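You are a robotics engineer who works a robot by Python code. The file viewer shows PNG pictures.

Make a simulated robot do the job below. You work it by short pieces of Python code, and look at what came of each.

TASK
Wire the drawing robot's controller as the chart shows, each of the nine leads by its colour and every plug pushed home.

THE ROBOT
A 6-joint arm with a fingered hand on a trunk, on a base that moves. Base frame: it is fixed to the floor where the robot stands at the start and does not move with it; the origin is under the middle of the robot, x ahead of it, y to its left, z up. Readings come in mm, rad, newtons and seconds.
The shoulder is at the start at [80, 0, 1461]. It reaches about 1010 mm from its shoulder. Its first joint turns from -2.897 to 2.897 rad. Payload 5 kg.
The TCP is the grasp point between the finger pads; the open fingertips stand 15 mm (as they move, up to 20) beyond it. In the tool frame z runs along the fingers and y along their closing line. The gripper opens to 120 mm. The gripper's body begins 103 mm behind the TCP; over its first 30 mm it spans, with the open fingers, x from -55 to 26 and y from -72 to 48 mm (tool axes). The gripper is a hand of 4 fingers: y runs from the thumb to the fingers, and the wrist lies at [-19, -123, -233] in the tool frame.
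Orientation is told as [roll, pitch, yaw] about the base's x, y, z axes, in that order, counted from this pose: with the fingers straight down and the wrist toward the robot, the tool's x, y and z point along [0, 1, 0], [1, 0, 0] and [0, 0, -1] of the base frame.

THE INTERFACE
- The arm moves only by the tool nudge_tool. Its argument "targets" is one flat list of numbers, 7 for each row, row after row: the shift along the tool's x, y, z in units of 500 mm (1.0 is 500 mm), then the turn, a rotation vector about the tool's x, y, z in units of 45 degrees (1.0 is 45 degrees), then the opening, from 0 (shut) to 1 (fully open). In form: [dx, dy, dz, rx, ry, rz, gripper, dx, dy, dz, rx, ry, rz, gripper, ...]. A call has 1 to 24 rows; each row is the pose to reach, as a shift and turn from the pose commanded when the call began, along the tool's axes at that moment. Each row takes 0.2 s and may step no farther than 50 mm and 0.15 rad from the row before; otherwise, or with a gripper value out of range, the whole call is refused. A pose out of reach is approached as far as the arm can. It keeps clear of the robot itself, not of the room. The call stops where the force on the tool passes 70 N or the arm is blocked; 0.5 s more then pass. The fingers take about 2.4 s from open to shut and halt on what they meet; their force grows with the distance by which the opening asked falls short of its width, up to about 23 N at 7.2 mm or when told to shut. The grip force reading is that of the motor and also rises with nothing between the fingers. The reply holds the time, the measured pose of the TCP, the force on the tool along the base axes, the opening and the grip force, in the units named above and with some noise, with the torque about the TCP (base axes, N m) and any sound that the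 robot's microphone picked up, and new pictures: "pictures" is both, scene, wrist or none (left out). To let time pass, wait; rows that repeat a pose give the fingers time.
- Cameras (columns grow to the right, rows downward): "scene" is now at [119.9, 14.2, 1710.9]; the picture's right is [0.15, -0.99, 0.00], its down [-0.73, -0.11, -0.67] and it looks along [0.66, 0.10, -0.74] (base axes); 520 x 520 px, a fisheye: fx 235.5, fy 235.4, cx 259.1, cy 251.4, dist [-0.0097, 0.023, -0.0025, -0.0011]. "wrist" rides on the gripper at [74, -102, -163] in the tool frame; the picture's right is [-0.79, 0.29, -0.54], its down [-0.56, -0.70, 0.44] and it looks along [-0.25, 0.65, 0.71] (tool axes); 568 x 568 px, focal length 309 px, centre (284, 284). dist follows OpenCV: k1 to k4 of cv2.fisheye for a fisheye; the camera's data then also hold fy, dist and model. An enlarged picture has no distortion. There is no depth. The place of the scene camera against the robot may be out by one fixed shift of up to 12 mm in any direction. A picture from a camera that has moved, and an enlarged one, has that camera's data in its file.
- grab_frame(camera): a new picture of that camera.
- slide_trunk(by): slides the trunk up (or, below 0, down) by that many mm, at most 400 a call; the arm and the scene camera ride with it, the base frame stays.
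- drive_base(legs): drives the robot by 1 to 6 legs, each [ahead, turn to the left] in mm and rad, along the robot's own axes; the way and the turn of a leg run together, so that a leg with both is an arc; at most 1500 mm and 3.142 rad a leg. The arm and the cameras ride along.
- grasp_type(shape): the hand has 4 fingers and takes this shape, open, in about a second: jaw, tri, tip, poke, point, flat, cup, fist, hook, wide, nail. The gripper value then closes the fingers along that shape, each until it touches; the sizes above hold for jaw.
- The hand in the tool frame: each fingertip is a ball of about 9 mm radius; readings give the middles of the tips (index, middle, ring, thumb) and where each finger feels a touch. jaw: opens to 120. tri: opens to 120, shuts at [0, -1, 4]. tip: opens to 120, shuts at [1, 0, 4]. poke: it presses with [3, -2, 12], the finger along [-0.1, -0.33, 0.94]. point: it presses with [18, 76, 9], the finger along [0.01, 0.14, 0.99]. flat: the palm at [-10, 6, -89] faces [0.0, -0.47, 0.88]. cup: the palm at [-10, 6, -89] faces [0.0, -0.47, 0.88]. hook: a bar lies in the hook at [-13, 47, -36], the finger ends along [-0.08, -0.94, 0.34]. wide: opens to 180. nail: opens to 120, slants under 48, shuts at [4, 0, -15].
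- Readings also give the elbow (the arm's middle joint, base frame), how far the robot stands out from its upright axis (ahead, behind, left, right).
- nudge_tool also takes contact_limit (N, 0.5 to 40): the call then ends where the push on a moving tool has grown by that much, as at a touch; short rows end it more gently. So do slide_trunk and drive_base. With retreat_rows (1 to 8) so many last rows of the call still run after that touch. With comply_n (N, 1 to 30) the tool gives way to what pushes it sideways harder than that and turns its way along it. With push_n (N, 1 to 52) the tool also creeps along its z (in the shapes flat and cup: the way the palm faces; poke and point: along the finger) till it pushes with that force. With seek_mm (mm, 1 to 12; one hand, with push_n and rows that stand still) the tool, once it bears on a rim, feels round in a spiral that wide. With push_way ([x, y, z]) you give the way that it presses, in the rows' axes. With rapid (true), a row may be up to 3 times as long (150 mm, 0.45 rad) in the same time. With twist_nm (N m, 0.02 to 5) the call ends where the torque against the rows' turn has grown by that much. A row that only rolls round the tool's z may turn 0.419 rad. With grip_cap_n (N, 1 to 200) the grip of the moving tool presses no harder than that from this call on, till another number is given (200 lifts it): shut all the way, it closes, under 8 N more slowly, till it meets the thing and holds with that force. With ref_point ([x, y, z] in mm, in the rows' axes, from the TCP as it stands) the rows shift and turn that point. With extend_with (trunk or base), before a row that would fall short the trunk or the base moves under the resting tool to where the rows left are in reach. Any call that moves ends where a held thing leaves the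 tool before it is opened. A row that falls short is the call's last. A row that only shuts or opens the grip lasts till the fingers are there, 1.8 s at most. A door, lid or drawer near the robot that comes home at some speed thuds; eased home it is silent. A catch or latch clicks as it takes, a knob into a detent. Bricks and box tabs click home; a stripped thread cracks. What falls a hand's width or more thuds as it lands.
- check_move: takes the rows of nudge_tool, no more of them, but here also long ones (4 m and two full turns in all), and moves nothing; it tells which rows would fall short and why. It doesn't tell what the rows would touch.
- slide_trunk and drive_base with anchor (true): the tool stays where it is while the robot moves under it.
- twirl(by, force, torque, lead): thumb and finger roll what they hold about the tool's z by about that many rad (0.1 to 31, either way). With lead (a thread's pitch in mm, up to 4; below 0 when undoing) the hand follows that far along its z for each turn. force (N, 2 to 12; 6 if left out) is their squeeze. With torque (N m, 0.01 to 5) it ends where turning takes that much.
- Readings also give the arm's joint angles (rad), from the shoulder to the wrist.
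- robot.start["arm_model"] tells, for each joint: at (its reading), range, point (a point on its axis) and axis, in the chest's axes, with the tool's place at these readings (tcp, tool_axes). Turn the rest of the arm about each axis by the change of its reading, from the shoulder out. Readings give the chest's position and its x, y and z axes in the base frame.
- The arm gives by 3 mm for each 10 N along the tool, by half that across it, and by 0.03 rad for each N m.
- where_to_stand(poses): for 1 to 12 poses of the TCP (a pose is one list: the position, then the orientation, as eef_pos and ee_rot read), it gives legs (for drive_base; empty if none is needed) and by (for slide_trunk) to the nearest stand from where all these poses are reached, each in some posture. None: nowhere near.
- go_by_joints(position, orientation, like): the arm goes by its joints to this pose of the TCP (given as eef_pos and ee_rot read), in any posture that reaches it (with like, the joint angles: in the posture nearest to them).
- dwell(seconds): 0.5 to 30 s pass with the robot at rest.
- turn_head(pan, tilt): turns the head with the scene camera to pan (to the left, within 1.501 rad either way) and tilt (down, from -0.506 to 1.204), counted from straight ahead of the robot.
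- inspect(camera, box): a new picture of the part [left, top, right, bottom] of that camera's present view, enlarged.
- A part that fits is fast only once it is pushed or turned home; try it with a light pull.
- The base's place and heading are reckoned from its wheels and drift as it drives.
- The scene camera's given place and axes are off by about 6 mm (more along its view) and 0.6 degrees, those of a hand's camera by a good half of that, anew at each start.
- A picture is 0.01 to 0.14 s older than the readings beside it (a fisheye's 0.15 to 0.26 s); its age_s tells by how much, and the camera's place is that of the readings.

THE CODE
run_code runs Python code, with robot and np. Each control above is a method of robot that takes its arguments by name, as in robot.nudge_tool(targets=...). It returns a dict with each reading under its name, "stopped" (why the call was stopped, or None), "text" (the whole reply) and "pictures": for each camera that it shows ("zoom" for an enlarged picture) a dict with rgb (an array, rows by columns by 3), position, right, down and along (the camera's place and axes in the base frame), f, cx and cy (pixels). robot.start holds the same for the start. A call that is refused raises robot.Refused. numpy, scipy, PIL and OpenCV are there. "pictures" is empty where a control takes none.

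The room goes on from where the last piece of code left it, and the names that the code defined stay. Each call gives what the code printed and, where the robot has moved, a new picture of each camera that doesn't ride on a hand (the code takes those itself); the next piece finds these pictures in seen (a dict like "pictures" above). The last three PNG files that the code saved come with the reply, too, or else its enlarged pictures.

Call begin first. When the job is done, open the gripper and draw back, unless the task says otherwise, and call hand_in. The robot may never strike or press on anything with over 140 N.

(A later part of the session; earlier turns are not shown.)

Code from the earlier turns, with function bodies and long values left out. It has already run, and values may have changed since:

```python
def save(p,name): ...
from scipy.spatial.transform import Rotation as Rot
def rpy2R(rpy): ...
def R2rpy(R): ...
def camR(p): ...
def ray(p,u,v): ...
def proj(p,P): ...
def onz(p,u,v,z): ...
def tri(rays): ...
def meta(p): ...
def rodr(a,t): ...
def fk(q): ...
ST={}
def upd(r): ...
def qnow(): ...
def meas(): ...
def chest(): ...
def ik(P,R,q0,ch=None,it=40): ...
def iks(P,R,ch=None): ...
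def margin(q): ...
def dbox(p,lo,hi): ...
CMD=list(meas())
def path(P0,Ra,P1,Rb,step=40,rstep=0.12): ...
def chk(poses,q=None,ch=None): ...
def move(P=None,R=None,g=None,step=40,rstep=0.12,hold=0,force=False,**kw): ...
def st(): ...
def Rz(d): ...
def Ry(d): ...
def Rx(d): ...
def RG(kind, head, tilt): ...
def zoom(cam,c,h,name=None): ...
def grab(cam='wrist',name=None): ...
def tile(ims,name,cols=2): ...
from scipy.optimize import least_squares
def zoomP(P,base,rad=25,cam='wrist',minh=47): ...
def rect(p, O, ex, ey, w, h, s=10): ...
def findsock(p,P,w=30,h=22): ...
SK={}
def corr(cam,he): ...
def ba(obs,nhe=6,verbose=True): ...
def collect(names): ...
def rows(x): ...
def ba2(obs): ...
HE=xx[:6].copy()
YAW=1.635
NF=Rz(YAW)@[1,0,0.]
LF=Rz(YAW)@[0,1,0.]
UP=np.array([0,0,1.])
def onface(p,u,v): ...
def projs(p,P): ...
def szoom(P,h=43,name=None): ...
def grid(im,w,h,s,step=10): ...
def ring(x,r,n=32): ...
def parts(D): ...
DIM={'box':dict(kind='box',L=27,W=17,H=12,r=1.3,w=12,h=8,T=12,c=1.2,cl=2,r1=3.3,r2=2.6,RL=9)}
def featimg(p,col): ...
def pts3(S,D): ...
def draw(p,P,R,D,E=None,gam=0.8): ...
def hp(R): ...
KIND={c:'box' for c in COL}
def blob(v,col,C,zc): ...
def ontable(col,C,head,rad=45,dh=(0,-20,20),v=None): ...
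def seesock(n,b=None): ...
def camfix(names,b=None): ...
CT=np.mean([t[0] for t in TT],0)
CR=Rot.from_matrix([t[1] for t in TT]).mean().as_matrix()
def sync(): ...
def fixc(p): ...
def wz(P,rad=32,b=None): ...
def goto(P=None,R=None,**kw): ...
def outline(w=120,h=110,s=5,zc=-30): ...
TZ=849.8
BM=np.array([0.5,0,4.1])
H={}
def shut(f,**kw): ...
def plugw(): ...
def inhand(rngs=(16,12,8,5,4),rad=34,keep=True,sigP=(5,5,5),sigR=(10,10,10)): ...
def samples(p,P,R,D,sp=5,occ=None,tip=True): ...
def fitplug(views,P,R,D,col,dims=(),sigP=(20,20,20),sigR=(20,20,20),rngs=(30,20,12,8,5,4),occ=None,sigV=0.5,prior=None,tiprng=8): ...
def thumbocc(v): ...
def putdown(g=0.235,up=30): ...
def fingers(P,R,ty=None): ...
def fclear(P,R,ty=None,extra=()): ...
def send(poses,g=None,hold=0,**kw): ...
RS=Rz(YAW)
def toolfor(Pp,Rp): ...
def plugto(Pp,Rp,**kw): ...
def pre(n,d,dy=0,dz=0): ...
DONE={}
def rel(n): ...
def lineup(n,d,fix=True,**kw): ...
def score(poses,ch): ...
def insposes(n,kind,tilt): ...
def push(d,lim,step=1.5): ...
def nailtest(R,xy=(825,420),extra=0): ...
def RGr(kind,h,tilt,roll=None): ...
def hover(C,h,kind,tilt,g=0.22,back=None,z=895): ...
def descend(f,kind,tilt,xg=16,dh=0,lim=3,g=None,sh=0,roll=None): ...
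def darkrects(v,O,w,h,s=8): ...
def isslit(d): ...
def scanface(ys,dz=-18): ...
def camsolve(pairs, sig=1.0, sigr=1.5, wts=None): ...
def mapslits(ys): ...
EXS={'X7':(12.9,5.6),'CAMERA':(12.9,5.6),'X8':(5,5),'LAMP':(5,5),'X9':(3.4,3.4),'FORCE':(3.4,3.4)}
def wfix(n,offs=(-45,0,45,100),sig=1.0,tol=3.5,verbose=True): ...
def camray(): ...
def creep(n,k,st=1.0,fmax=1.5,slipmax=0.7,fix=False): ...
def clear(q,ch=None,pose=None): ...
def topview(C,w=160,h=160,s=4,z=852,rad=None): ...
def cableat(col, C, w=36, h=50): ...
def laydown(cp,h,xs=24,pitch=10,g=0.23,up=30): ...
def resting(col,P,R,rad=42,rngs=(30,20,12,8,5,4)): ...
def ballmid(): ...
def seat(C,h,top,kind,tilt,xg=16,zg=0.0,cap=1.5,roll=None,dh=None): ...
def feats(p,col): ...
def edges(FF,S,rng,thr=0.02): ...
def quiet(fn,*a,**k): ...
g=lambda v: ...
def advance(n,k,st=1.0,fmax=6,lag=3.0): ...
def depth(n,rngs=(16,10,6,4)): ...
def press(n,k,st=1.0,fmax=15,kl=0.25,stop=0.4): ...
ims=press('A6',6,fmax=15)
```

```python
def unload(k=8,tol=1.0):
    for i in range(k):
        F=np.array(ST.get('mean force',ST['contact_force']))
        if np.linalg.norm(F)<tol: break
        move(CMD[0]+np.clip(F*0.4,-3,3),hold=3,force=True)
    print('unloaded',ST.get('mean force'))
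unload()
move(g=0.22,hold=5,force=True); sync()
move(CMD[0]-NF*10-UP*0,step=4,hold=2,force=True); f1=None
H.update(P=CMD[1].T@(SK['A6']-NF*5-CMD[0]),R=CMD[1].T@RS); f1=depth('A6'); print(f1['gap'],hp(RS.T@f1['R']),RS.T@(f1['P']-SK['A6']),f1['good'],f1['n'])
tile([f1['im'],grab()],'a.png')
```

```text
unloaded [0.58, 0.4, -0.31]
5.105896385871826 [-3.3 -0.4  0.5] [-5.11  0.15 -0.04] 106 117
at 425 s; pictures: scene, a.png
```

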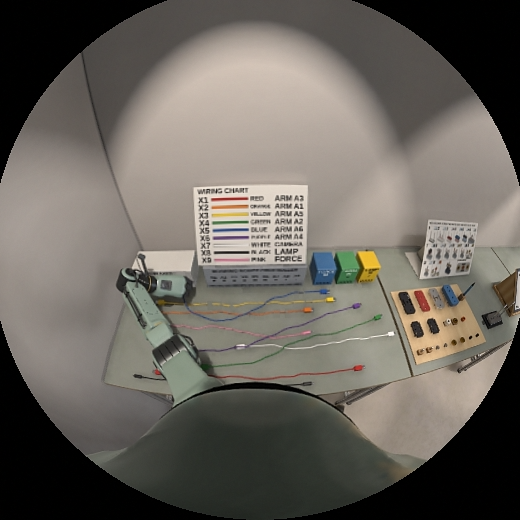

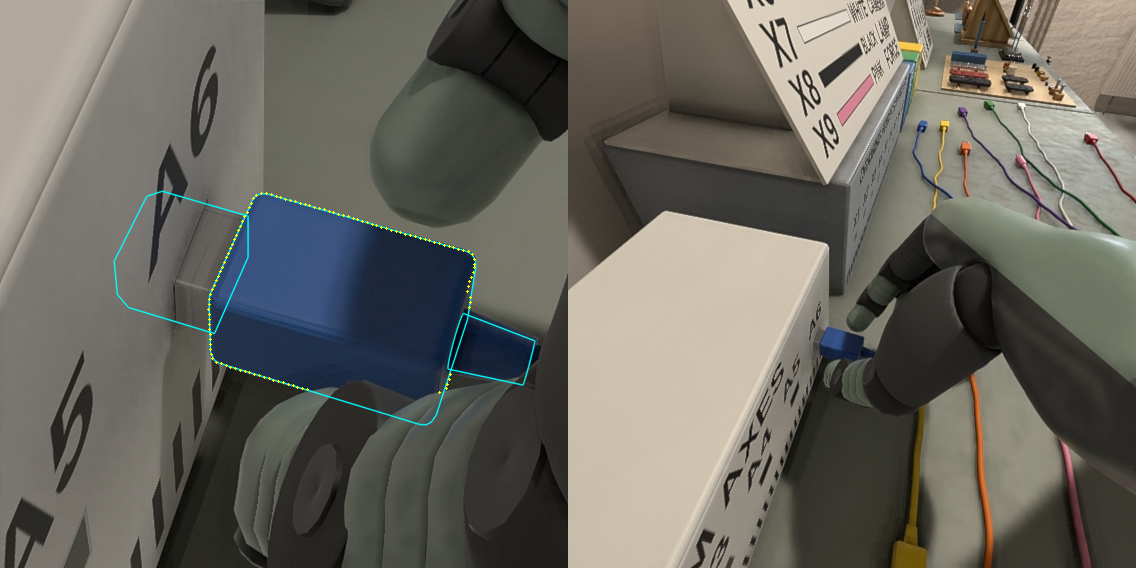

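```python
Pp,Rp=plugw(); R=RGr('A',YAW-2,33,-2)
T=Pp+Rp@[-38,0,0]-R@np.array([0.8,-0.8,4.0]); move(T,R,step=3,hold=1,force=True)
r=move(g=0.0,hold=6,force=True); print(r['finger_gap'],r['gripper_force'],r['fingertips'],r.get('touch'),r.get('mean force'))
H.update(P=CMD[1].T@(Pp-CMD[0]),R=CMD[1].T@Rp); f1=depth('A6'); print(f1['gap'])
ims=press('A6',10,st=1.8,fmax=16); tile([f1['im'],ims[len(ims)//2],ims[-1]],'a.png',3)
```

```text
0.0 22.9 [[2.7, 5.6, 5.2], [-11.4, -2.8, -69.1], [-33.1, -4.5, -78.8], [0.7, -12.8, 3.9]] [[2.5, 1.0, 6.3], None, None, [1.8, -5.7, 6.0]] [-1.31, -0.63, 0.05]
5.10258897053026
gap to face 5.1 ball [-38.8  -1.9   2.1] hpr [-4.5  1.6  0.4] F [-4.91 -0.44 -0.08] grip 0.0 23.0 117 touch [1, None, None, 1]
gap to face 5.1 ball [-38.6  -1.8   2.2] hpr [-4.6  1.8  0.5] F [-7.34 -0.44 -0.24] grip 0.0 22.9 116 touch [1, None, None, 1]
gap to face 4.6 ball [-38.1  -1.7   2.3] hpr [-3.4  3.   0.7] F [-10.16  -0.27   0.12] grip 0.0 22.4 127 touch [1, None, None, 1]
gap to face 4.3 ball [-37.7  -1.8   2.1] hpr [-3.   3.   0.1] F [-12.34  -0.44   0.43] grip 0.0 23.2 120 touch [1, None, None, 1]
gap to face 1.4 ball [-37.9  -1.7   2.1] hpr [-2.5  2.2 -0. ] F [-10.73  -0.97   0.24] grip 0.0 22.8 120 touch [1, None, None, 1]
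gap to face 0.3 ball [-37.7  -1.9   1.7] hpr [-1.6  1.8 -0.9] F [-11.03  -1.56   0.58] grip 0.0 22.9 124 touch [1, None, None, 1]
at 436 s; pictures: scene, a.png
```

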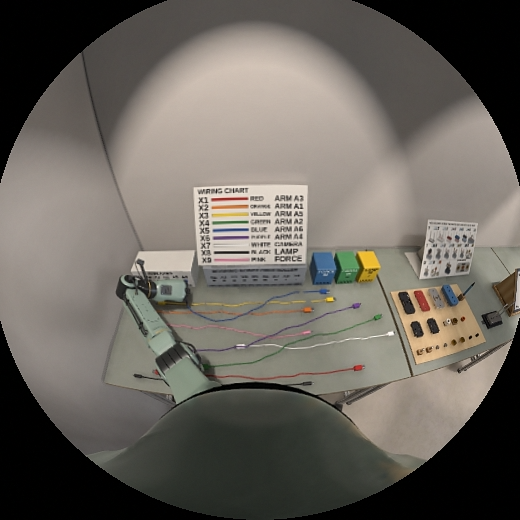

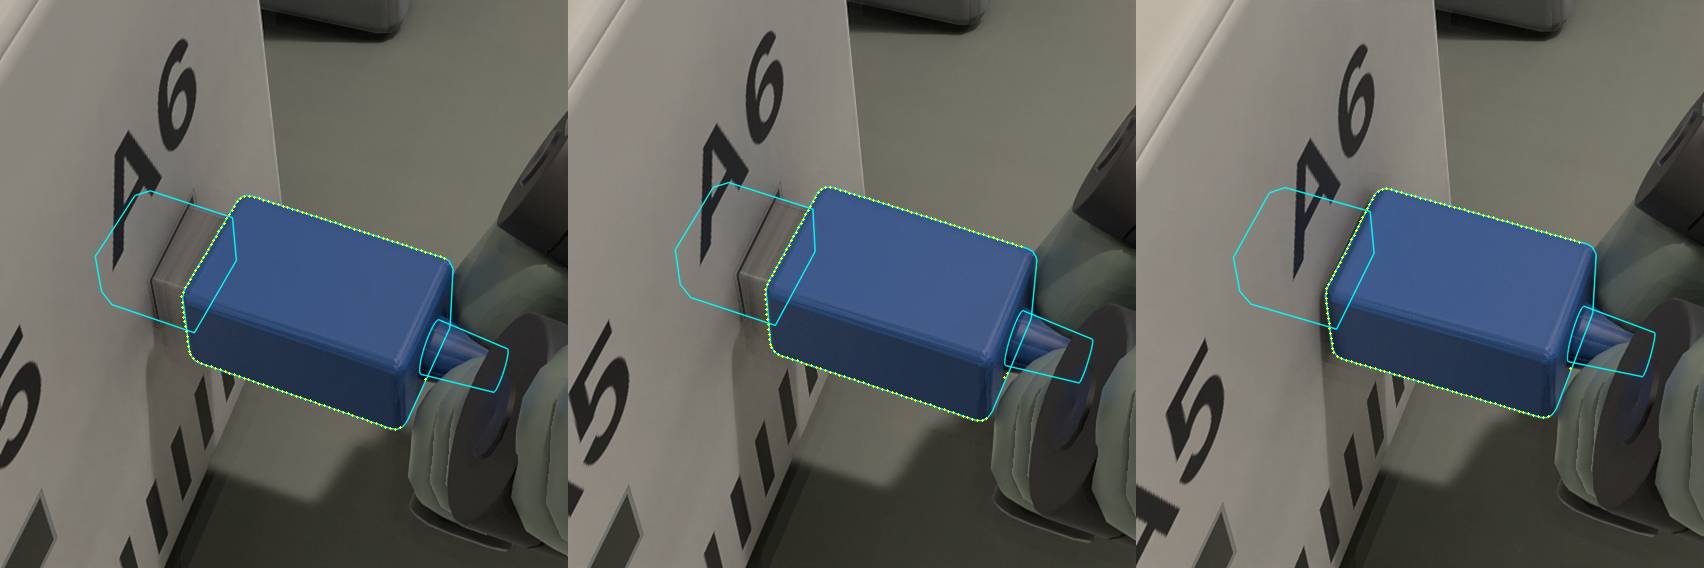

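```python
ims=press('A6',4,st=1.3,fmax=18,stop=-9)
print({k:v for k,v in ST.items() if k not in ('joint angles','chest axes')})
unload(); move(g=0.15,hold=5,force=True); move(CMD[0]-NF*8+UP*22,step=5,hold=2,force=True)
H.update(P=CMD[1].T@(SK['A6']-CMD[0]),R=CMD[1].T@RS); f1=depth('A6'); print(f1['gap'],hp(RS.T@f1['R']),f1['good'],f1['n'])
DONE['A6']='blue'
tile([ims[-1],f1['im'],grab()],'a.png',3)
```

```text
gap to face -0.0 ball [-37.8  -1.6   2.2] hpr [-1.2  1.1 -0.5] F [-11.6   -1.47   0.21] grip 0.0 23.2 130 touch [1, None, None, 1]
gap to face -0.1 ball [-37.1  -1.4   2. ] hpr [ 0.1  0.8 -0.9] F [-14.48  -2.7    1.29] grip 0.0 23.6 121 touch [1, None, None, 1]
gap to face -0.3 ball [-36.7  -1.3   2.4] hpr [ 0.7  0.6 -0.5] F [-15.81  -1.45   1.1 ] grip 0.0 23.2 125 touch [1, None, None, 1]
gap to face -0.2 ball [-36.2  -1.5   2.1] hpr [ 0.7  0.3 -1.1] F [-18.17  -1.12   0.61] grip 0.0 23.3 119 touch [1, None, None, 1]
{'stopped': None, 'time_s': 440.8, 'eef_pos': [1035.0, 303.6, 904.1], 'ee_rot': [0.574, -0.035, -1.585], 'contact_force': [-18.0, -1.6, 0.6], 'torque': [0.03, 0.04, -0.08], 'finger_gap': 0.0, 'gripper_force': 23.3, 'shape': 'tip', 'fingertips': [[3.0, 6.7, 6.0], [-11.4, -2.8, -69.1], [-33.1, -4.5, -78.8], [-3.0, -10.9, 4.0]], 'elbow': [656.9, 194.2, 1098.8], 'trunk travel left (down, up)': [-679.0, 161.0], 'robot x, y, heading': [376.7, -3.0, 0.005], 'stands out': [674.0, 296.0, 503.0, 338.0], 'chest position': [376.2, -1.8, 1400.6], 'head pan, tilt': [0.002, 0.798], "joints allow a turn about the tool's z of": [0.698, -5.236], 'mean force': [-18.13, -1.64, 0.61], 'stopped in row 6': "the force on the tool changed by as much as was asked; the commanded pose now lies on the row's line, as far along as the tool got", 'stopped in row 5': "the force on the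 tool changed by as much as was asked; the commanded pose now lies on the row's line, as far along as the tool got", 'stopped in row 4': "the force on the tool changed by as much as was asked; the commanded pose now lies on the row's line, as far along as the tool got", 'stopped in row 8': "the force on the tool changed by as much as was asked; the commanded pose now lies on the row's line, as far along as the tool got", 'stopped in row 11': "the force on the tool changed by as much as was asked; the commanded pose now lies on the row's line, as far along as the tool got", 'stopped in row 9': "the force on the tool changed by as much as was asked; the commanded pose now lies on the row's line, as far along as the tool got", 'stopped in row 10': "the force on the tool changed by as much as was asked; the commanded pose now lies on the row's line, as far along as the tool got", 'stopped in row 13': "the force on the tool changed by as much as was asked; the commanded pose now lies on the row's line, as far along as the tool got", 'heard': 'snap', 'touch': [[3.4, 2.3, 6.7], None, None, [-1.5, -5.1, 4.8]]}
unloaded [-0.96, -1.89, 0.5]
-6.183876610287605 [ 0.3 -0.7 -1.3] 64 72
at 453 s; pictures: scene, a.png
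```

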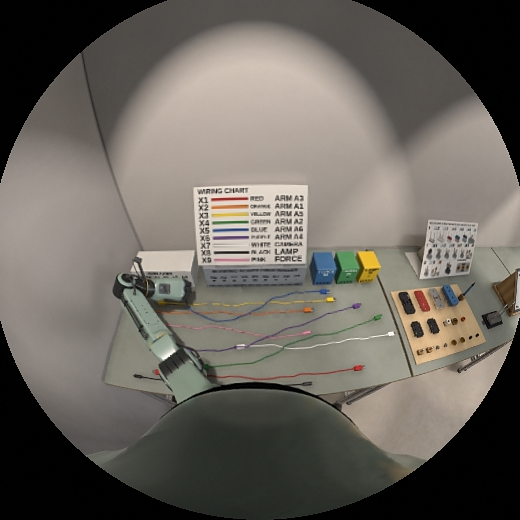

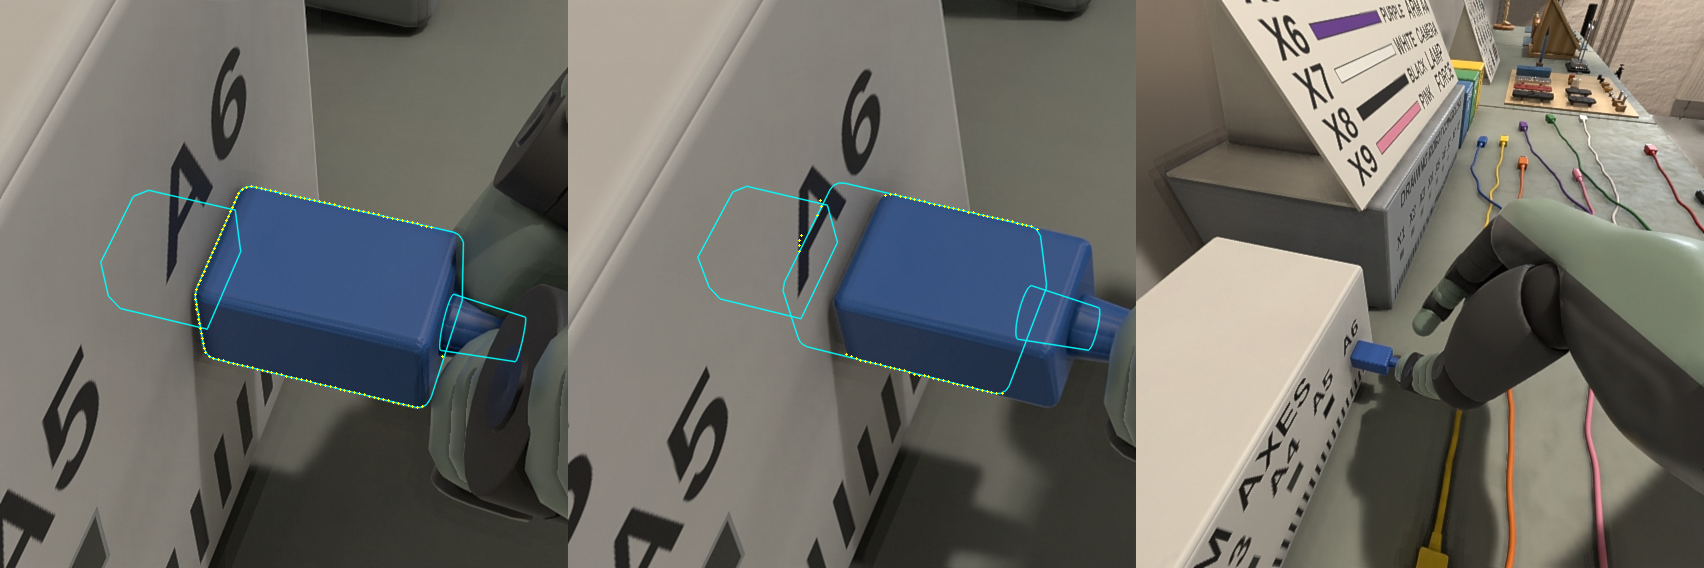

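```python
def upd(r):
    for k in list(ST):
        if k in('touch','heard','mean force') or k.startswith('stopped in'): ST.pop(k)
    for k in r:
        if k not in('pictures','text'): ST[k]=r[k]
    if r.get('heard'): print('  >> HEARD',r['heard'],'at',r.get('time_s')); HEARD.append((r.get('time_s'),r['heard']))
    return r
HEARD=[]
def ikb(P,R,ch):
    # the branch with the wrist bent down
    w=P+R@[-19,-123,-233]-ch[0]; a=-np.arctan2(w[1],w[0]-80)
    for q5,q7 in((0,0),(-0.7,1.8),(0.7,-1.8)):
        q,e=ik(P,R,np.array([a,0.6,1.3,q5,-1.4,q7]),ch,it=30); q=(q+np.pi)%(2*np.pi)-np.pi
        if e<1e-3 and q[4]<0 and q[2]>0: return q
    return None
def score(poses,ch):
    best=9
    for P,R in poses:
        q=ikb(P,R,ch)
        if q is None: return -9
        c=clear(q,ch); best=min(best,margin(q),q[2]-0.45,c[0]/100 if c[2][0]=='L' else 9)
    return round(float(best),2)
def insposes(n,kind,tilt): return [(SK[n]-NF*d+[0,0,6],RG(kind,YAW,tilt)) for d in (70,20)]
for n,k,t in [('A5','A',33),('A4','A',33),('A1','B',38),('A5','B',38),('X1','A',33),('X1','B',38),('X3','B',38),('X5','B',38),('X6','B',38),('X9','B',38),('X9','A',33),('FORCE','A',33),('CAMERA','A',33),('LAMP','A',33)]:
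    print(n,k,[score(insposes(n,k,t),(np.array([379,0,z]),np.eye(3))) for z in (1300,1350,1400,1450,1500)])
for n,P,k,h,t in [('redL',(690,350,864),'A',90,15),('blackL',(660,425,864),'A',90,15),('grL',(730,190,864),'A',90,15),('redR',(710,-350,864),'B',-90,25),('blackR',(668,-160,864),'B',-90,25),('whR',(830,-525,864),'B',-90,25),('yelR',(1010,-290,864),'B',-90,30),('orL',(935,510,864),'A',90,15)]:
    print(n,k,[score([(np.array(P,float),RG(k,h,t))],(np.array([379,0,z]),np.eye(3))) for z in (1300,1350,1400,1450,1500)])
move(CMD[0]+[-60,-40,40],RG('A',40,30),g=0.22); move([900,100,960],RG('A',100,10)); move([950,-200,940],RG('B',-70,25),hold=2); sync()
tile([grab(),zoom('scene',(260,310),130)],'a.png')
```

```text
A5 A [0.04, 0.12, 0.21, 0.09, -9]
A4 A [0.06, 0.14, 0.01, -9, -9]
A1 B [0.83, 0.78, 0.66, 0.5, 0.27]
A5 B [0.12, 0.76, 0.89, 0.93, 0.78]
X1 A [0.08, 0.16, 0.24, 0.34, 0.43]
X1 B [-0.04, 0.4, 0.7, 0.82, 0.93]
X3 B [-0.04, 0.4, 0.59, 0.7, 0.8]
X5 B [0.01, 0.38, 0.48, 0.58, 0.68]
X6 B [0.05, 0.33, 0.43, 0.52, 0.62]
X9 B [0.15, 0.22, 0.3, 0.39, 0.48]
X9 A [-0.08, 0.4, 0.65, 0.77, 0.88]
FORCE A [-0.01, 0.43, 0.8, 0.92, 0.87]
CAMERA A [0.17, 0.78, 0.91, 0.84, 0.68]
LAMP A [0.48, 0.82, 0.69, 0.54, 0.31]
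redL A [0.21, 0.31, 0.42, 0.55, 0.69]
blackL A [0.2, 0.33, 0.46, 0.58, 0.7]
grL A [-0.03, 0.09, 0.22, 0.36, 0.51]
redR B [0.23, 0.33, 0.44, 0.57, 0.71]
blackR B [-0.14, -0.01, 0.13, 0.28, 0.43]
whR B [0.57, 0.69, 0.82, 0.93, 0.77]
yelR B [0.04, 0.8, 0.93, 1.06, 0.9]
orL A [0.57, 0.69, 0.82, 0.72, 0.54]
at 459 s; pictures: scene, a.png
```

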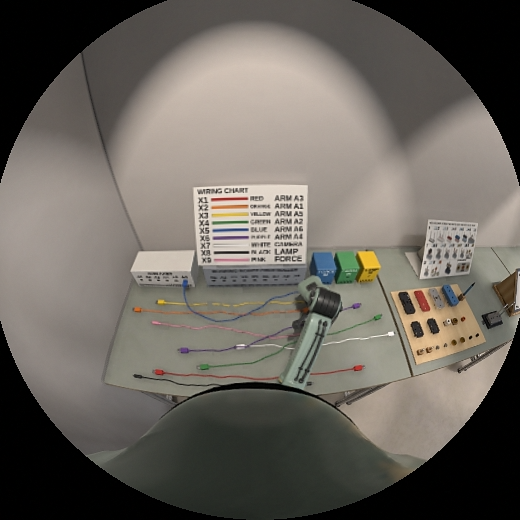

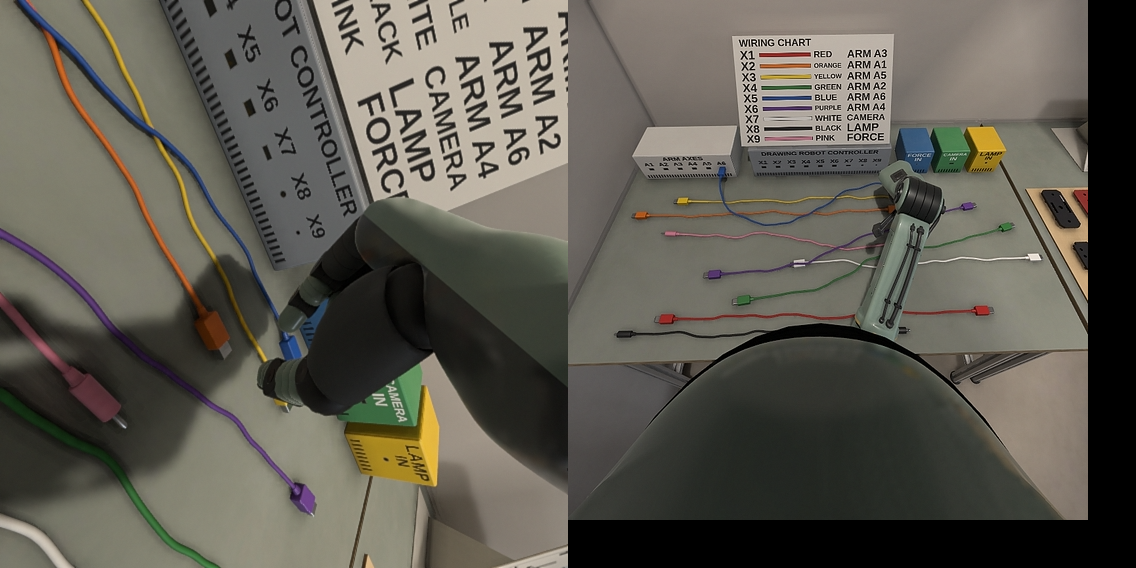

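```python
def classify(ds):
    so=[];sl=[]
    for d in ds:
        k=min(SK,key=lambda k:np.linalg.norm(SK[k]-d['P'])); ex=EXS.get(k,(13,9))
        if k not in DONE and np.linalg.norm(SK[k]-d['P'])<7 and abs(d['w']/ex[0]-1)<.13 and abs(d['h']/ex[1]-1)<.13: so.append((d,k))
        elif isslit(d): sl.append(d)
    return so,sl
MV=[]
def mapview(ys):
    sync(); so,sl=classify(scanface(ys)); MV.append((so,sl)); print(sorted({k for _,k in so}),len(sl))
YS=list(range(200,-200,-45)); YB=[-272,-377,-482]
for P_,R_,ys in [([960,-60,930],RG('B',-35,30),YS),([980,60,930],RG('B',-20,38),YS),([930,-120,950],RG('A',75,25),YS),([1010,-60,920],RG('A',5,35),YS),([1010,100,920],RG('A',5,35),YS),
                 ([930,-440,950],RG('A',75,25),YB),([970,-470,930],RG('A',40,35),YB),([1010,-400,920],RG('A',5,35),YB),([1010,-290,920],RG('A',5,35),YB)]:
    try:
        if abs((Rot.from_matrix(CMD[1].T@R_).magnitude()))>1.5: move([920,CMD[0][1],960],RG('A',90,5))
        move(P_,R_,hold=3); mapview(ys)
    except Exception as e: print(e)
for so,sl in MV:
    if so and sl:
        x,e=camsolve([(d,SK[k]) for d,k in so]); out=[]
        for d in sl:
            o,dd=ray(d['v'],*d['uv']); o=o+x[:3]; dd=Rot.from_rotvec(x[3:]/1000).apply(dd); out.append(o+dd*((SK['X1']-o)@NF)/(dd@NF))
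        out=np.array(out); y=(out-SK['X1'])@LF; print(e.max().round(2),'z',out[:,2].mean().round(2),'y',np.unique(y.round(0))[[0,1,-2,-1]],'phase',np.sort(y%8)[[0,len(y)//2,-1]])
save(grab(),'a.png')
```

```text
['X1', 'X2', 'X3', 'X4'] 53
['X1', 'X5', 'X6', 'X7'] 46
['X2', 'X3', 'X4', 'X5', 'X6', 'X7', 'X8'] 63
['X4', 'X5', 'X6', 'X7', 'X8', 'X9'] 47
['X1', 'X2', 'X3', 'X4', 'X5', 'X6', 'X7', 'X8', 'X9'] 71
['CAMERA'] 20
['CAMERA'] 16
['CAMERA', 'LAMP'] 23
['CAMERA', 'LAMP'] 24
0.03 z 865.13 y [-360. -352.   15.   23.] phase [0.17 7.28 7.95]
0.07 z 865.05 y [-280. -272.   15.   23.] phase [7.21 7.59 7.91]
0.03 z 865.16 y [-344. -336.   -9.   -1.] phase [7.15 7.56 7.75]
0.05 z 865.44 y [-360. -352. -112. -104.] phase [0.01 7.71 7.99]
0.08 z 865.53 y [-359. -351.   16.   24.] phase [0.08 0.7  7.77]
0.01 z 865.13 y [-662. -654. -437. -429.] phase [1.65 2.47 3.19]
0.01 z 865.5 y [-694. -686. -542. -534.] phase [1.87 2.26 2.52]
0.03 z 865.4 y [-694. -686. -445. -437.] phase [1.85 2.44 3.37]
0.03 z 865.47 y [-694. -685. -437. -428.] phase [2.29 2.95 3.74]
at 480 s; pictures: scene, a.png
```

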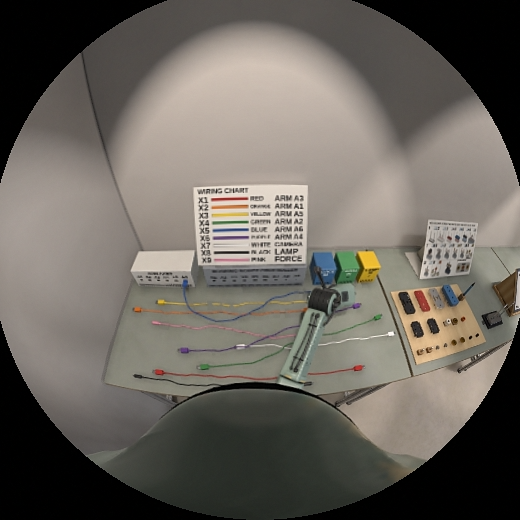

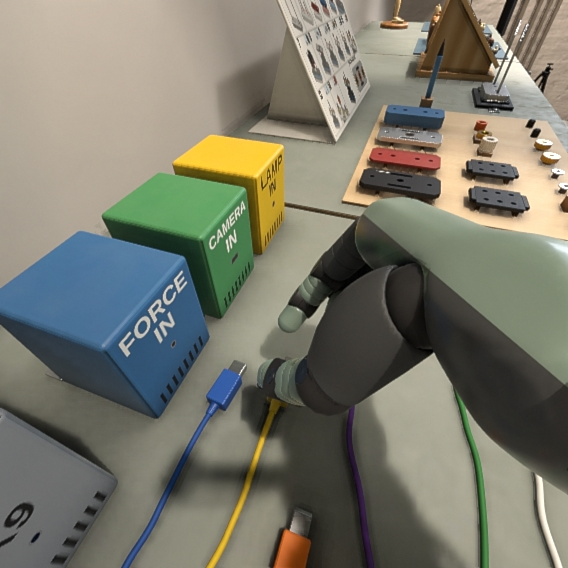

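```python
s=seesock('FORCE'); MV[-1][0].append((s,'FORCE')); print(s['w'],s['h'])
def slitid(d):
    y=(d['P']-SK['X1'])@LF
    b=0 if y>-390 else 1 if y>-510 else 2 if y>-615 else 3
    y0=[23.5,-429.3,-534.0,-638.0][b]; return b,int(round((y0-y)/8))
Y0=np.array([23.5,-429.3,-534.0,-638.0]); SB=['FORCE','CAMERA','LAMP']
def bares(x,ret=False):
    out=[]
    for i,(so,sl) in enumerate(MV):
        c=x[9+6*i:][:6]; X=[];Dd=[];w=[]
        for d,k in so: X.append(SK[k]+(LF*x[6+SB.index(k)] if k in SB else 0)); Dd.append(d['ray']); w.append(20)
        for d in sl:
            b,k=d['id']; X.append(np.r_[(SK['X1']+NF*x[0]+LF*(x[2+b]-8*k))[:2],x[1]]); Dd.append(d['ray']); w.append(8)
        o=sl[0]['v']['position']; e=np.cross(np.array(X)-o-c[:3],np.array(Dd)@Rot.from_rotvec(c[3:]/1000).as_matrix().T)
        out+=[(e*np.array(w)[:,None]).ravel(),c[:3]/0.7,c[3:]/2]
        if ret: print(c,np.median(np.linalg.norm(e,axis=1)).round(2),np.linalg.norm(e,axis=1)[:len(so)])
    return np.concatenate(out)
for so,sl in MV:
    for d,k in so: d['ray']=ray(d['v'],*d['uv'])[1]
    for d in sl: d['ray']=ray(d['v'],*d['uv'])[1]
    x,e=camsolve([(d,SK[k]) for d,k in so])
    for d in sl:
        o=d['v']['position']+x[:3]; dd=Rot.from_rotvec(x[3:]/1000).apply(d['ray']); d['id']=slitid(dict(P=o+dd*((SK['X1']-o)@NF)/(dd@NF)))
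s=least_squares(bares,np.r_[0.2,865,Y0,0,0,0,np.zeros(6*len(MV))],loss='soft_l1'); print(s.x[:9]); bares(s.x,True)
print([sorted({d['id'][1] for so,sl in MV for d in sl if d['id'][0]==b}) for b in range(4)])
xb=s.x
```

```text
3.679814258913594 3.547159193414585
[   0.37  864.78   23.62 -429.37 -534.28 -639.22   -0.68   -0.63   -0.54]
[-0.72  0.88  0.41 -0.2   1.9  -1.3 ] 0.05 [0.08 0.01 0.02 0.05]
[-0.96  0.38  0.47 -1.85  2.63 -1.87] 0.05 [0.1  0.01 0.02 0.03]
[-0.91  0.56 -0.29  0.68  0.82  0.15] 0.03 [0.03 0.02 0.01 0.05 0.03 0.05 0.02]
[-1.07  0.09  0.48 -1.41 -0.48 -1.06] 0.02 [0.01 0.06 0.02 0.02 0.05 0.02]
[-0.94 -0.43  0.6   0.66 -0.08 -0.29] 0.05 [0.09 0.06 0.03 0.02 0.02 0.01 0.08 0.01 0.02]
[-1.2  -0.22 -0.42 -0.07  1.38 -1.73] 0.04 [0.04]
[-1.96 -0.06  0.35  0.85  0.29 -2.28] 0.06 [0.01]
[-1.84 -0.07  1.05  0.1   0.73 -1.44] 0.06 [0.04 0.03]
[-1.39  0.28 -0.21 -0.52  0.93 -0.89] 0.05 [0.01 0.04 0.07]
[[0, 1, 2, 3, 4, 5, 6, 7, 8, 9, 10, 11, 12, 13, 14, 15, 16, 17, 18, 19, 20, 21, 22, 23, 24, 25, 26, 27, 28, 29, 30, 31, 32, 33, 34, 35, 36, 37, 38, 39, 40, 41, 42, 43, 44, 45, 46, 47, 48], [0, 1, 2, 3, 4, 5, 6, 7], [0, 1, 2, 3, 4, 5, 6, 7], [0, 1, 2, 3, 4, 5, 6, 7]]
at 480 s; pictures: 1219_zoom.png
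```

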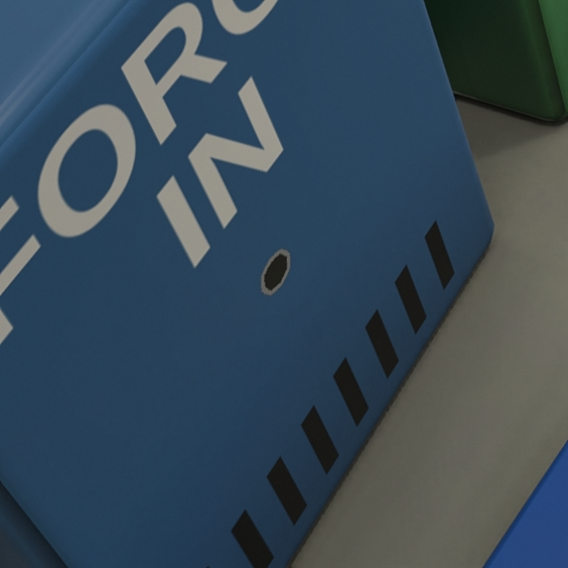

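```python
for i,k in enumerate(SB): SK[k]=SK[k]+LF*xb[6+i]; SK[k][2]=899.9
SL=[np.r_[(SK['A6']+NF*xb[0]+LF*(-16.4+8*k))[:2],xb[1]] for k in range(32)]
for b,n in enumerate((49,8,8,8)): SL+=[np.r_[(SK['X1']+NF*xb[0]+LF*(xb[2+b]-8*k))[:2],xb[1]] for k in range(n)]
def wfix(n,offs=(-45,0,45,100),sig=1.0,tol=3.5,verbose=True,sigr=1.5):
    ds=scanface([SK[n][1]+o for o in offs]); so,sl=classify(ds); pr=[];w=[]
    if n not in DONE and n in('FORCE','X9','X8','LAMP') and n not in [k for _,k in so]:
        s=seesock(n); ex={'X8':5.5,'LAMP':5.5}.get(n,3.7)
        if s and abs(s['w']/ex-1)<.1 and abs(s['h']/ex-1)<.1: so.append((s,n))
    for d,k in so: pr.append((d,SK[k])); w.append(20)
    dl=np.median([d['P']-SK[k] for d,k in so],0) if so else np.zeros(3)
    for d in sl:
        P=min(SL,key=lambda p:np.linalg.norm(p+dl-d['P']))
        if abs((P+dl-d['P'])@LF)<tol and abs(P[2]+dl[2]-d['P'][2])<6: pr.append((d,P)); w.append(8)
    if len(pr)<2:
        print('NO FIX'); return None
    x,e=camsolve(pr,sig=sig,sigr=sigr,wts=w); o=CMD[0]+CMD[1]@CT; c=CMD[0].copy()
    CMD[1]=Rot.from_rotvec(x[3:]/1000).as_matrix()@CMD[1]; CMD[0]=o+x[:3]-CMD[1]@CT
    if verbose: print('fix',CMD[0]-c,x[3:],len(pr),sorted({k for _,k in so}),'res',np.median(e).round(2),e.max().round(2))
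    return CMD[0]-c
move([990,-262,900],RG('A',10,33),hold=3); sync(); wfix('FORCE')
fb=ontable('blue',[1055,-262],-90); move([960,-250,905],RG('A',10,33),hold=3); sync(); wfix('FORCE'); fy=ontable('yellow',[1010,-292],-90)
move([920,-200,905],RG('A',10,33),hold=3); sync(); fo=ontable('orange',[965,-195],-90)
tile([fb['im'],fy['im'],fo['im']],'a.png',3)
```

```text
fix [-1.3   1.1   0.74] [ 1.82 -0.58  0.07] 20 ['FORCE'] res 0.07 0.19
blue centre [1052.14 -270.66  857.01] hpr [-93.9   0.   -0.1] fit 131 142 0.15 to face 38.7
fix [-1.73  0.15  1.19] [ 1.01 -0.83  0.93] 20 ['FORCE'] res 0.06 0.17
yellow centre [1008.64 -290.8   857.15] hpr [-88.6   0.7  -1. ] fit 120 133 0.34 to face 82.8
orange centre [ 965.52 -190.59  857.04] hpr [-88.1  -0.   -0.5] fit 131 147 0.17 to face 123.0
at 484 s; pictures: scene, a.png
```

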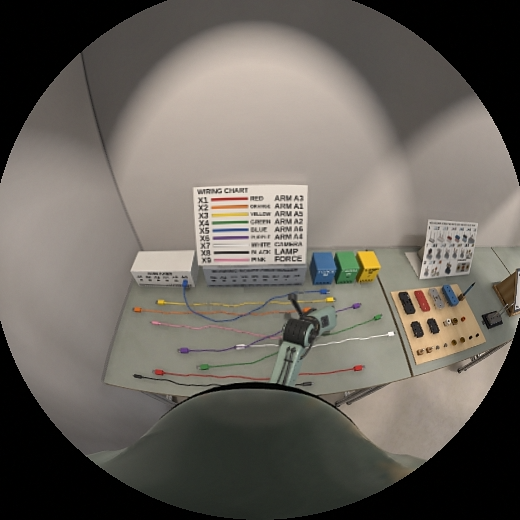

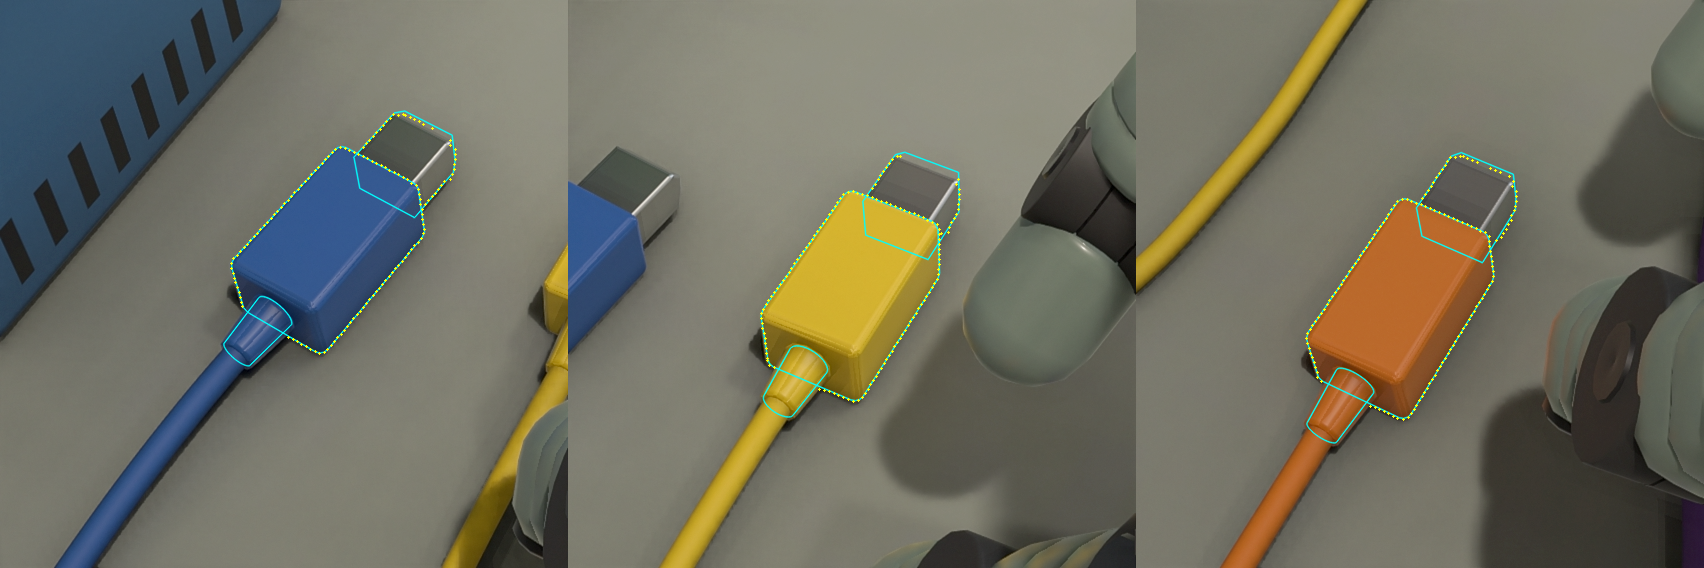

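```python
OFF=np.array([-1.1,0.3,0.4])
def sync():
    Pm,Rm=meas(); b=corr(grab(),HE); R2=camR(b)@CR.T
    R=Rot.from_matrix([Rm,R2]).mean().as_matrix(); CMD[:]=[(Pm+b['position']-R@CT)/2+OFF,R]
R=RG('A',0,20); G=fb['C']+[20.5,0,0]; G[2]=TZ+14.2; T=G-R@BM
goto(T+[-10,0,35],R,g=0.03); wfix('FORCE'); move(T+[0,0,20]); r=move(T,contact_limit=3,step=3); print(r.get('touch'))
r=move(CMD[0]+[-12,0,0],contact_limit=4,step=2,hold=1); print(r.get('touch'))
move(CMD[0]+[3,0,0]); move(CMD[0]+[0,0,25]); goto([985,-265,900],RG('A',10,33),g=0.18); wfix('FORCE'); fb=ontable('blue',fb['C']+[-9,0,0],-92)
for dh in (5,10,15):
    R=RGr('B',fb['h']+dh,36,1.5); G=fb['P']-fb['R'][:,0]*15; G[2]=TZ+12; print(dh,fclear(G-R@BM,R,20.5,[('y',(fy['P'],fy['R'])),('b',(fb['P'],fb['R']))]))
save(dict(rgb=fb['im']),'a.png')
```

```text
NO FIX
[None, None, None, [-8.0, -14.9, 13.8]]
[None, None, None, [-8.2, -14.3, 13.2]]
fix [-0.96  0.34  0.34] [ 0.46 -0.25  1.36] 20 ['FORCE'] res 0.07 0.17
blue centre [1041.67 -272.67  856.97] hpr [-91.1   0.   -0.2] fit 135 147 0.12 to face 49.3
5 {'box': (np.float64(1.4), 'im'), 'wall': 685, 'y': (np.float64(-4.1), 'tt'), 'b': (np.float64(2.4), 'tt')}
10 {'box': (np.float64(4.2), 'im'), 'wall': 697, 'y': (np.float64(-4.8), 'tt'), 'b': (np.float64(2.1), 'tt')}
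15 {'box': (np.float64(6.0), 'rm'), 'wall': 709, 'y': (np.float64(-4.7), 'tt'), 'b': (np.float64(1.7), 'tt')}
at 492 s; pictures: scene, a.png
```

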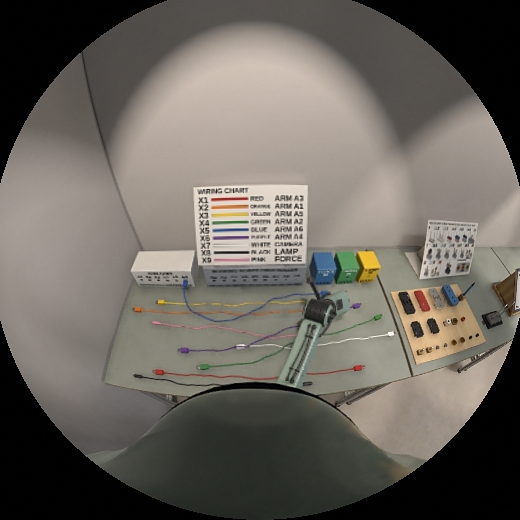

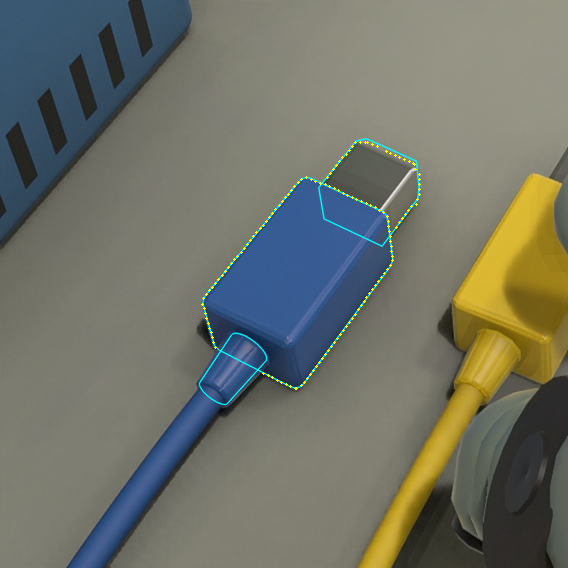

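```python
for xg in (19,21,22):
  for dh in (5,8):
    R=RGr('B',fb['h']+dh,33,1.5); G=fb['P']-fb['R'][:,0]*xg; G[2]=TZ+12; print(xg,dh,fclear(G-R@BM,R,20.5,[('y',(fy['P'],fy['R'])),('b',(fb['P'],fb['R']))]))
move([960,-265,930],RG('A',90,0)); hover(fb['C']+[-6,0,0],-84,'B',33,g=0.18); st()
f=ontable('blue',fb['C'],-91); print(ST['fingertips']); save(dict(rgb=f['im']),'a.png')
```

```text
19 5 {'box': (np.float64(1.2), 'im'), 'wall': 686, 'y': (np.float64(-1.0), 'tt'), 'b': (np.float64(2.4), 'tt')}
19 8 {'box': (np.float64(2.7), 'im'), 'wall': 693, 'y': (np.float64(-1.8), 'tt'), 'b': (np.float64(2.2), 'tt')}
21 5 {'box': (np.float64(1.1), 'im'), 'wall': 684, 'y': (np.float64(0.8), 'tt'), 'b': (np.float64(2.4), 'tt')}
21 8 {'box': (np.float64(2.6), 'im'), 'wall': 691, 'y': (np.float64(-0.1), 'tt'), 'b': (np.float64(2.2), 'tt')}
22 5 {'box': (np.float64(1.1), 'im'), 'wall': 683, 'y': (np.float64(0.9), 'tt'), 'b': (np.float64(2.4), 'tt')}
22 8 {'box': (np.float64(2.6), 'im'), 'wall': 690, 'y': (np.float64(0.8), 'tt'), 'b': (np.float64(2.2), 'tt')}
t 496.7 pos [1038.2 -283.6  895.6] dP [ 1.22 -0.17 -0.15] dR [ 0.04 -0.05 -0.04] F [-0.1, 0.4, 0.2] gap 20.9 gf 0.0 q [ 0.41  0.26  1.66 -0.07 -1.04 -0.69]
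blue centre [1042.46 -273.54  857.1 ] hpr [-91.1   0.1  -0.4] fit 128 140 0.27 to face 48.5
[[0.6, 19.0, 5.2], [-12.0, -2.9, -55.1], [-32.4, -7.9, -64.8], [0.2, -21.6, 2.9]]
at 497 s; pictures: scene, a.png
```

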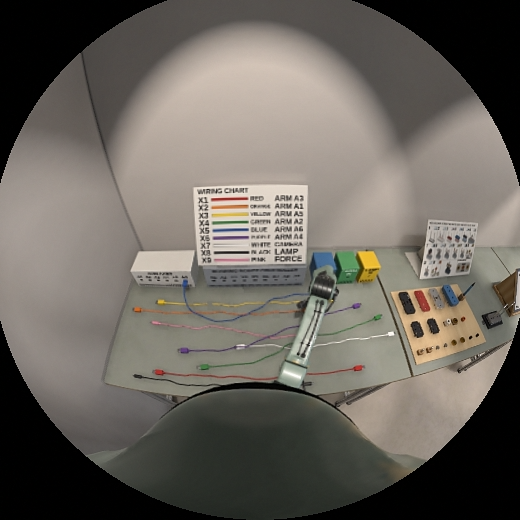

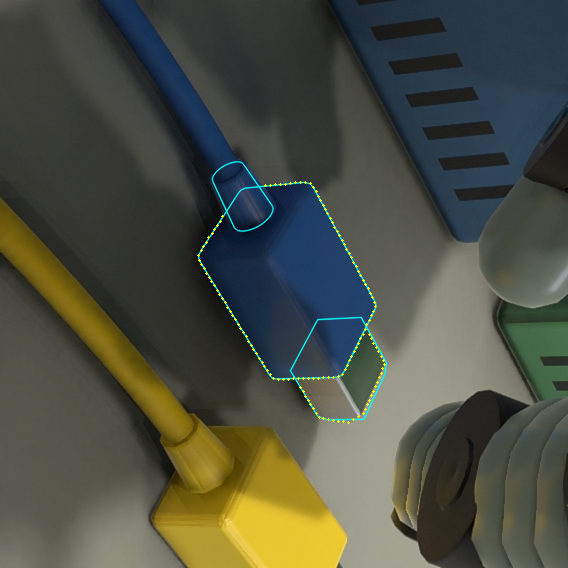

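```python
fb=f; descend(fb,'B',33,xg=21,dh=6,sh=-0.5,roll=1.5); a=wz(fb['C'],34); shut(fb); move(CMD[0]+[-8,0,32],step=8,hold=2); print(ST['finger_gap'],ST.get('touch')); f1=inhand(rngs=(24,16,12,8,5,4))
plugto([985,-225,895],Rz(-88),step=15,hold=2); sync(); fo=ontable('orange',fo['C'],-88)
tile([a,f1['im'],fo['im']],'a.png',3)
```

```text
STOPPED: stopped in row 4: the force on the tool changed by as much a
ball height 13.1 touch [None, [-10.1, 44.0, -36.9], None, [3.9, -24.9, 15.0]] F [-0.7, 0.2, 0.0]
gap 10.0 gf 10.8 F [0.3, -1.0, 0.3] tips [1.7, 13.0, 5.0] [2.0, -17.2, 3.1] touch [[2.8, 6.5, 5.1], None, None, [1.2, -10.6, 5.4]]
11.0 [[2.0, 6.2, 4.4], None, None, [1.1, -10.2, 4.4]]
in hand: hpr [-90.4  -0.1   0.4] ball in plug [-19.38   0.67   5.83] change [-1.81 -0.04 -0.01  0.78  0.23  0.72] fit 38 38 0.14
orange centre [ 965.02 -191.16  857.15] hpr [-88.6   1.   -0.4] fit 117 133 0.27 to face 123.6
at 506 s; pictures: scene, a.png
```

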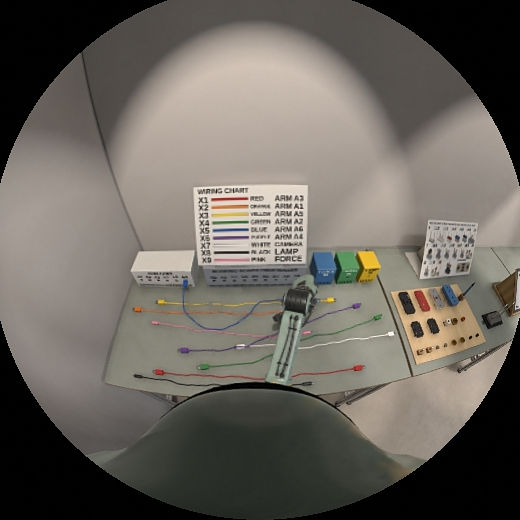

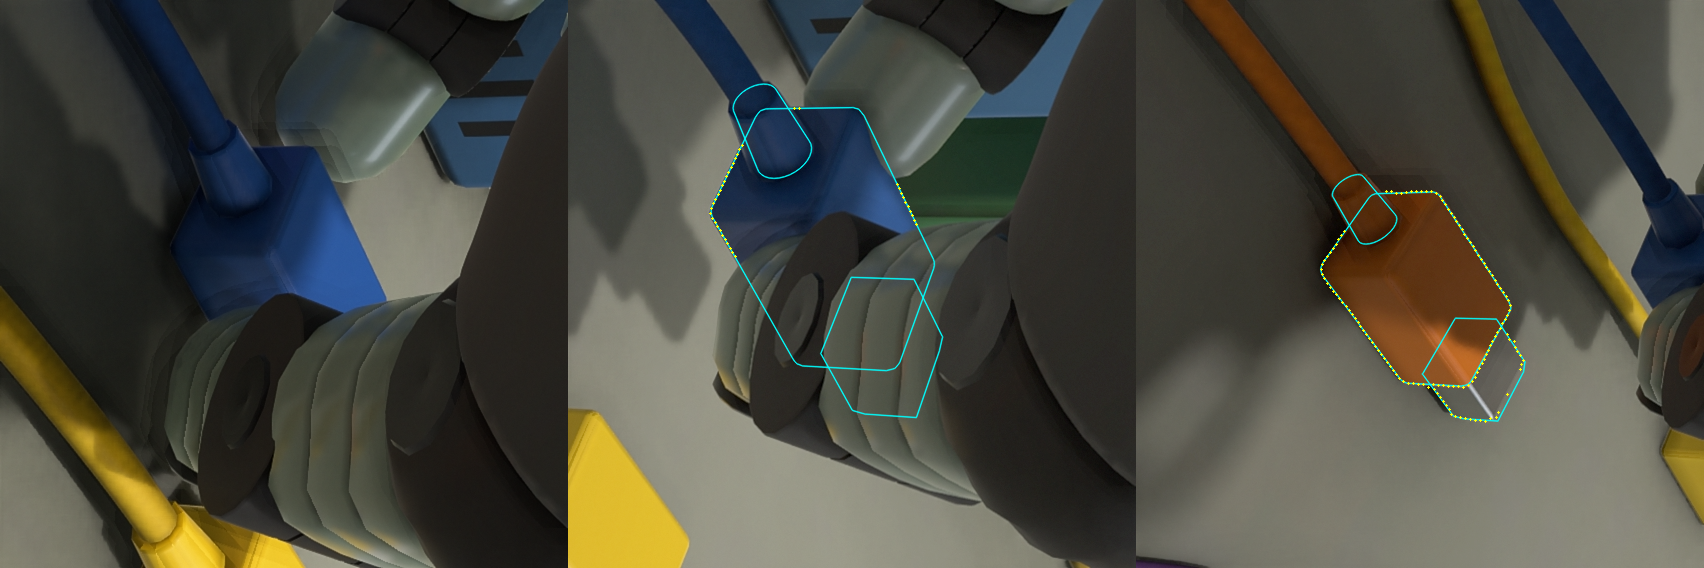

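```python
def fingers(P,R,ty=None):
    ty=(ST['fingertips'][0][1]-ST['fingertips'][3][1])/2 if ty is None else ty; e=ty-21
    L=[('it',[1,ty,4.5],9.3),('id',[2,31+.6*e,-10],9),('im',[4,40+.4*e,-39],10),('ik',[10,37,-95],11),('tt',[0,-ty,3.4],9.7),('td',[0,-33-.8*e,-19],12),('tm',[3,-42-.5*e,-59],15),('tb',[8,-38,-90],20),('mm',[-12,40,-42],11),('md',[-12,5,-37],9),('rm',[-38,35,-44],11),('rp',[-38,22,-42],10),('rk',[-40,35,-92],12),('pl',[-48,-10,-110],14),('cam',CT,22)]
    return [l[0] for l in L],np.array([P+R@l[1] for l in L]),np.array([l[2] for l in L])
def thumbocc(v):
    Pm,Rm=CMD; t=np.array(ST['fingertips'][3]); ch=[(t,9.8),(t+[0,-12,-23],12),(t+[-1,-21,-63],14)]
    sp=[]
    for (a,ra),(b,rb) in zip(ch,ch[1:]):
        for s in np.linspace(0,1,8):
            Q=Pm+Rm@(a*(1-s)+b*s); sp.append(np.r_[proj(v,Q),(ra*(1-s)+rb*s)*v['f']/((Q-v['position'])@v['along'])*1.05])
    sp=np.array(sp); ti=Pm+Rm@ST['fingertips'][0]; o=v['position']
    def f(u,X):
        if (np.hypot(*(sp[:,:2]-u).T)<sp[:,2]).any(): return True
        d=(o-X)/np.linalg.norm(o-X); k=max(0,(ti-X)@d)
        return np.linalg.norm(X+k*d-ti)<9.0
    return f
def seat(C,h,top,kind,tilt,zg=-0.5,cap=1.5,roll=None,dh=-3):
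    D=DIM[KIND[H['col']]]; Rp=Rz(h); xg=-(H['R'].T@(BM-H['P']))[0]
    Pp=np.array([C[0],C[1],top+D['H']/2])+Rp[:,0]*xg
    plugto(Pp+UP*16,Rp,step=15,rstep=0.08); plugto(Pp+UP*3.5,Rp,step=5)
    r=move(CMD[0]-UP*7,contact_limit=2.0,step=1); dz=plugw()[0][2]-Pp[2]; print('rest',round(dz,1),r['contact_force'])
    a=inhand(rngs=(10,6,4),keep=False)['im']
    roll=(-3 if kind=='A' else 3) if roll is None else roll
    P,R=plugw(); Pp=np.array([P[0],P[1],Pp[2]])
    Rt=RGr(kind,h+dh,tilt,roll); Tt=Pp+Rp@[-xg,0,zg]-Rt@ballmid()
    r=move(hold=4,grip_cap_n=cap)
    r=move(Tt,Rt,step=1.0,rstep=0.04,contact_limit=9,hold=2); print('slid',r['finger_gap'],r['gripper_force'],r['contact_force'])
    H.update(P=CMD[1].T@(Pp-CMD[0]),R=CMD[1].T@Rp); b=wz(Pp-Rp[:,0]*8,34)
    r=move(hold=8,grip_cap_n=200); print('tight',r['finger_gap'],r['gripper_force'],r['contact_force'])
    move(CMD[0]+UP*25,step=6,hold=2); f=inhand(rngs=(24,16,12,8,5,4)); print(ST['finger_gap'],ST['gripper_force'],f['sd'])
    return [a,b,f['im']]
ims=seat(fo['C'],fo['h'],TZ+14.15,'B',38); tile(ims,'a.png',3)
```

```text
STOPPED: stopped in row 6: the force on the tool changed by as much a
rest 0.3 [0.4, 0.6, 0.6]
in hand: hpr [-85.1  -1.2  -2.4] ball in plug [-19.37   0.51   5.89] change [-0.08  0.24 -0.13 -2.45  0.96  3.62] fit 39 55 0.3
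slid 10.7 1.7 [1.1, -1.0, 1.3]
tight 8.7 10.2 [0.2, -0.8, 1.9]
in hand: hpr [-98.9   4.8  -6.2] ball in plug [-20.12   1.97  -0.8 ] change [  0.56  -1.79   1.18  -6.66  -4.19 -10.51] fit 44 51 0.17
8.9 10.3 [1.03 0.91 0.68 1.   0.95 1.79]
at 516 s; pictures: scene, a.png
```

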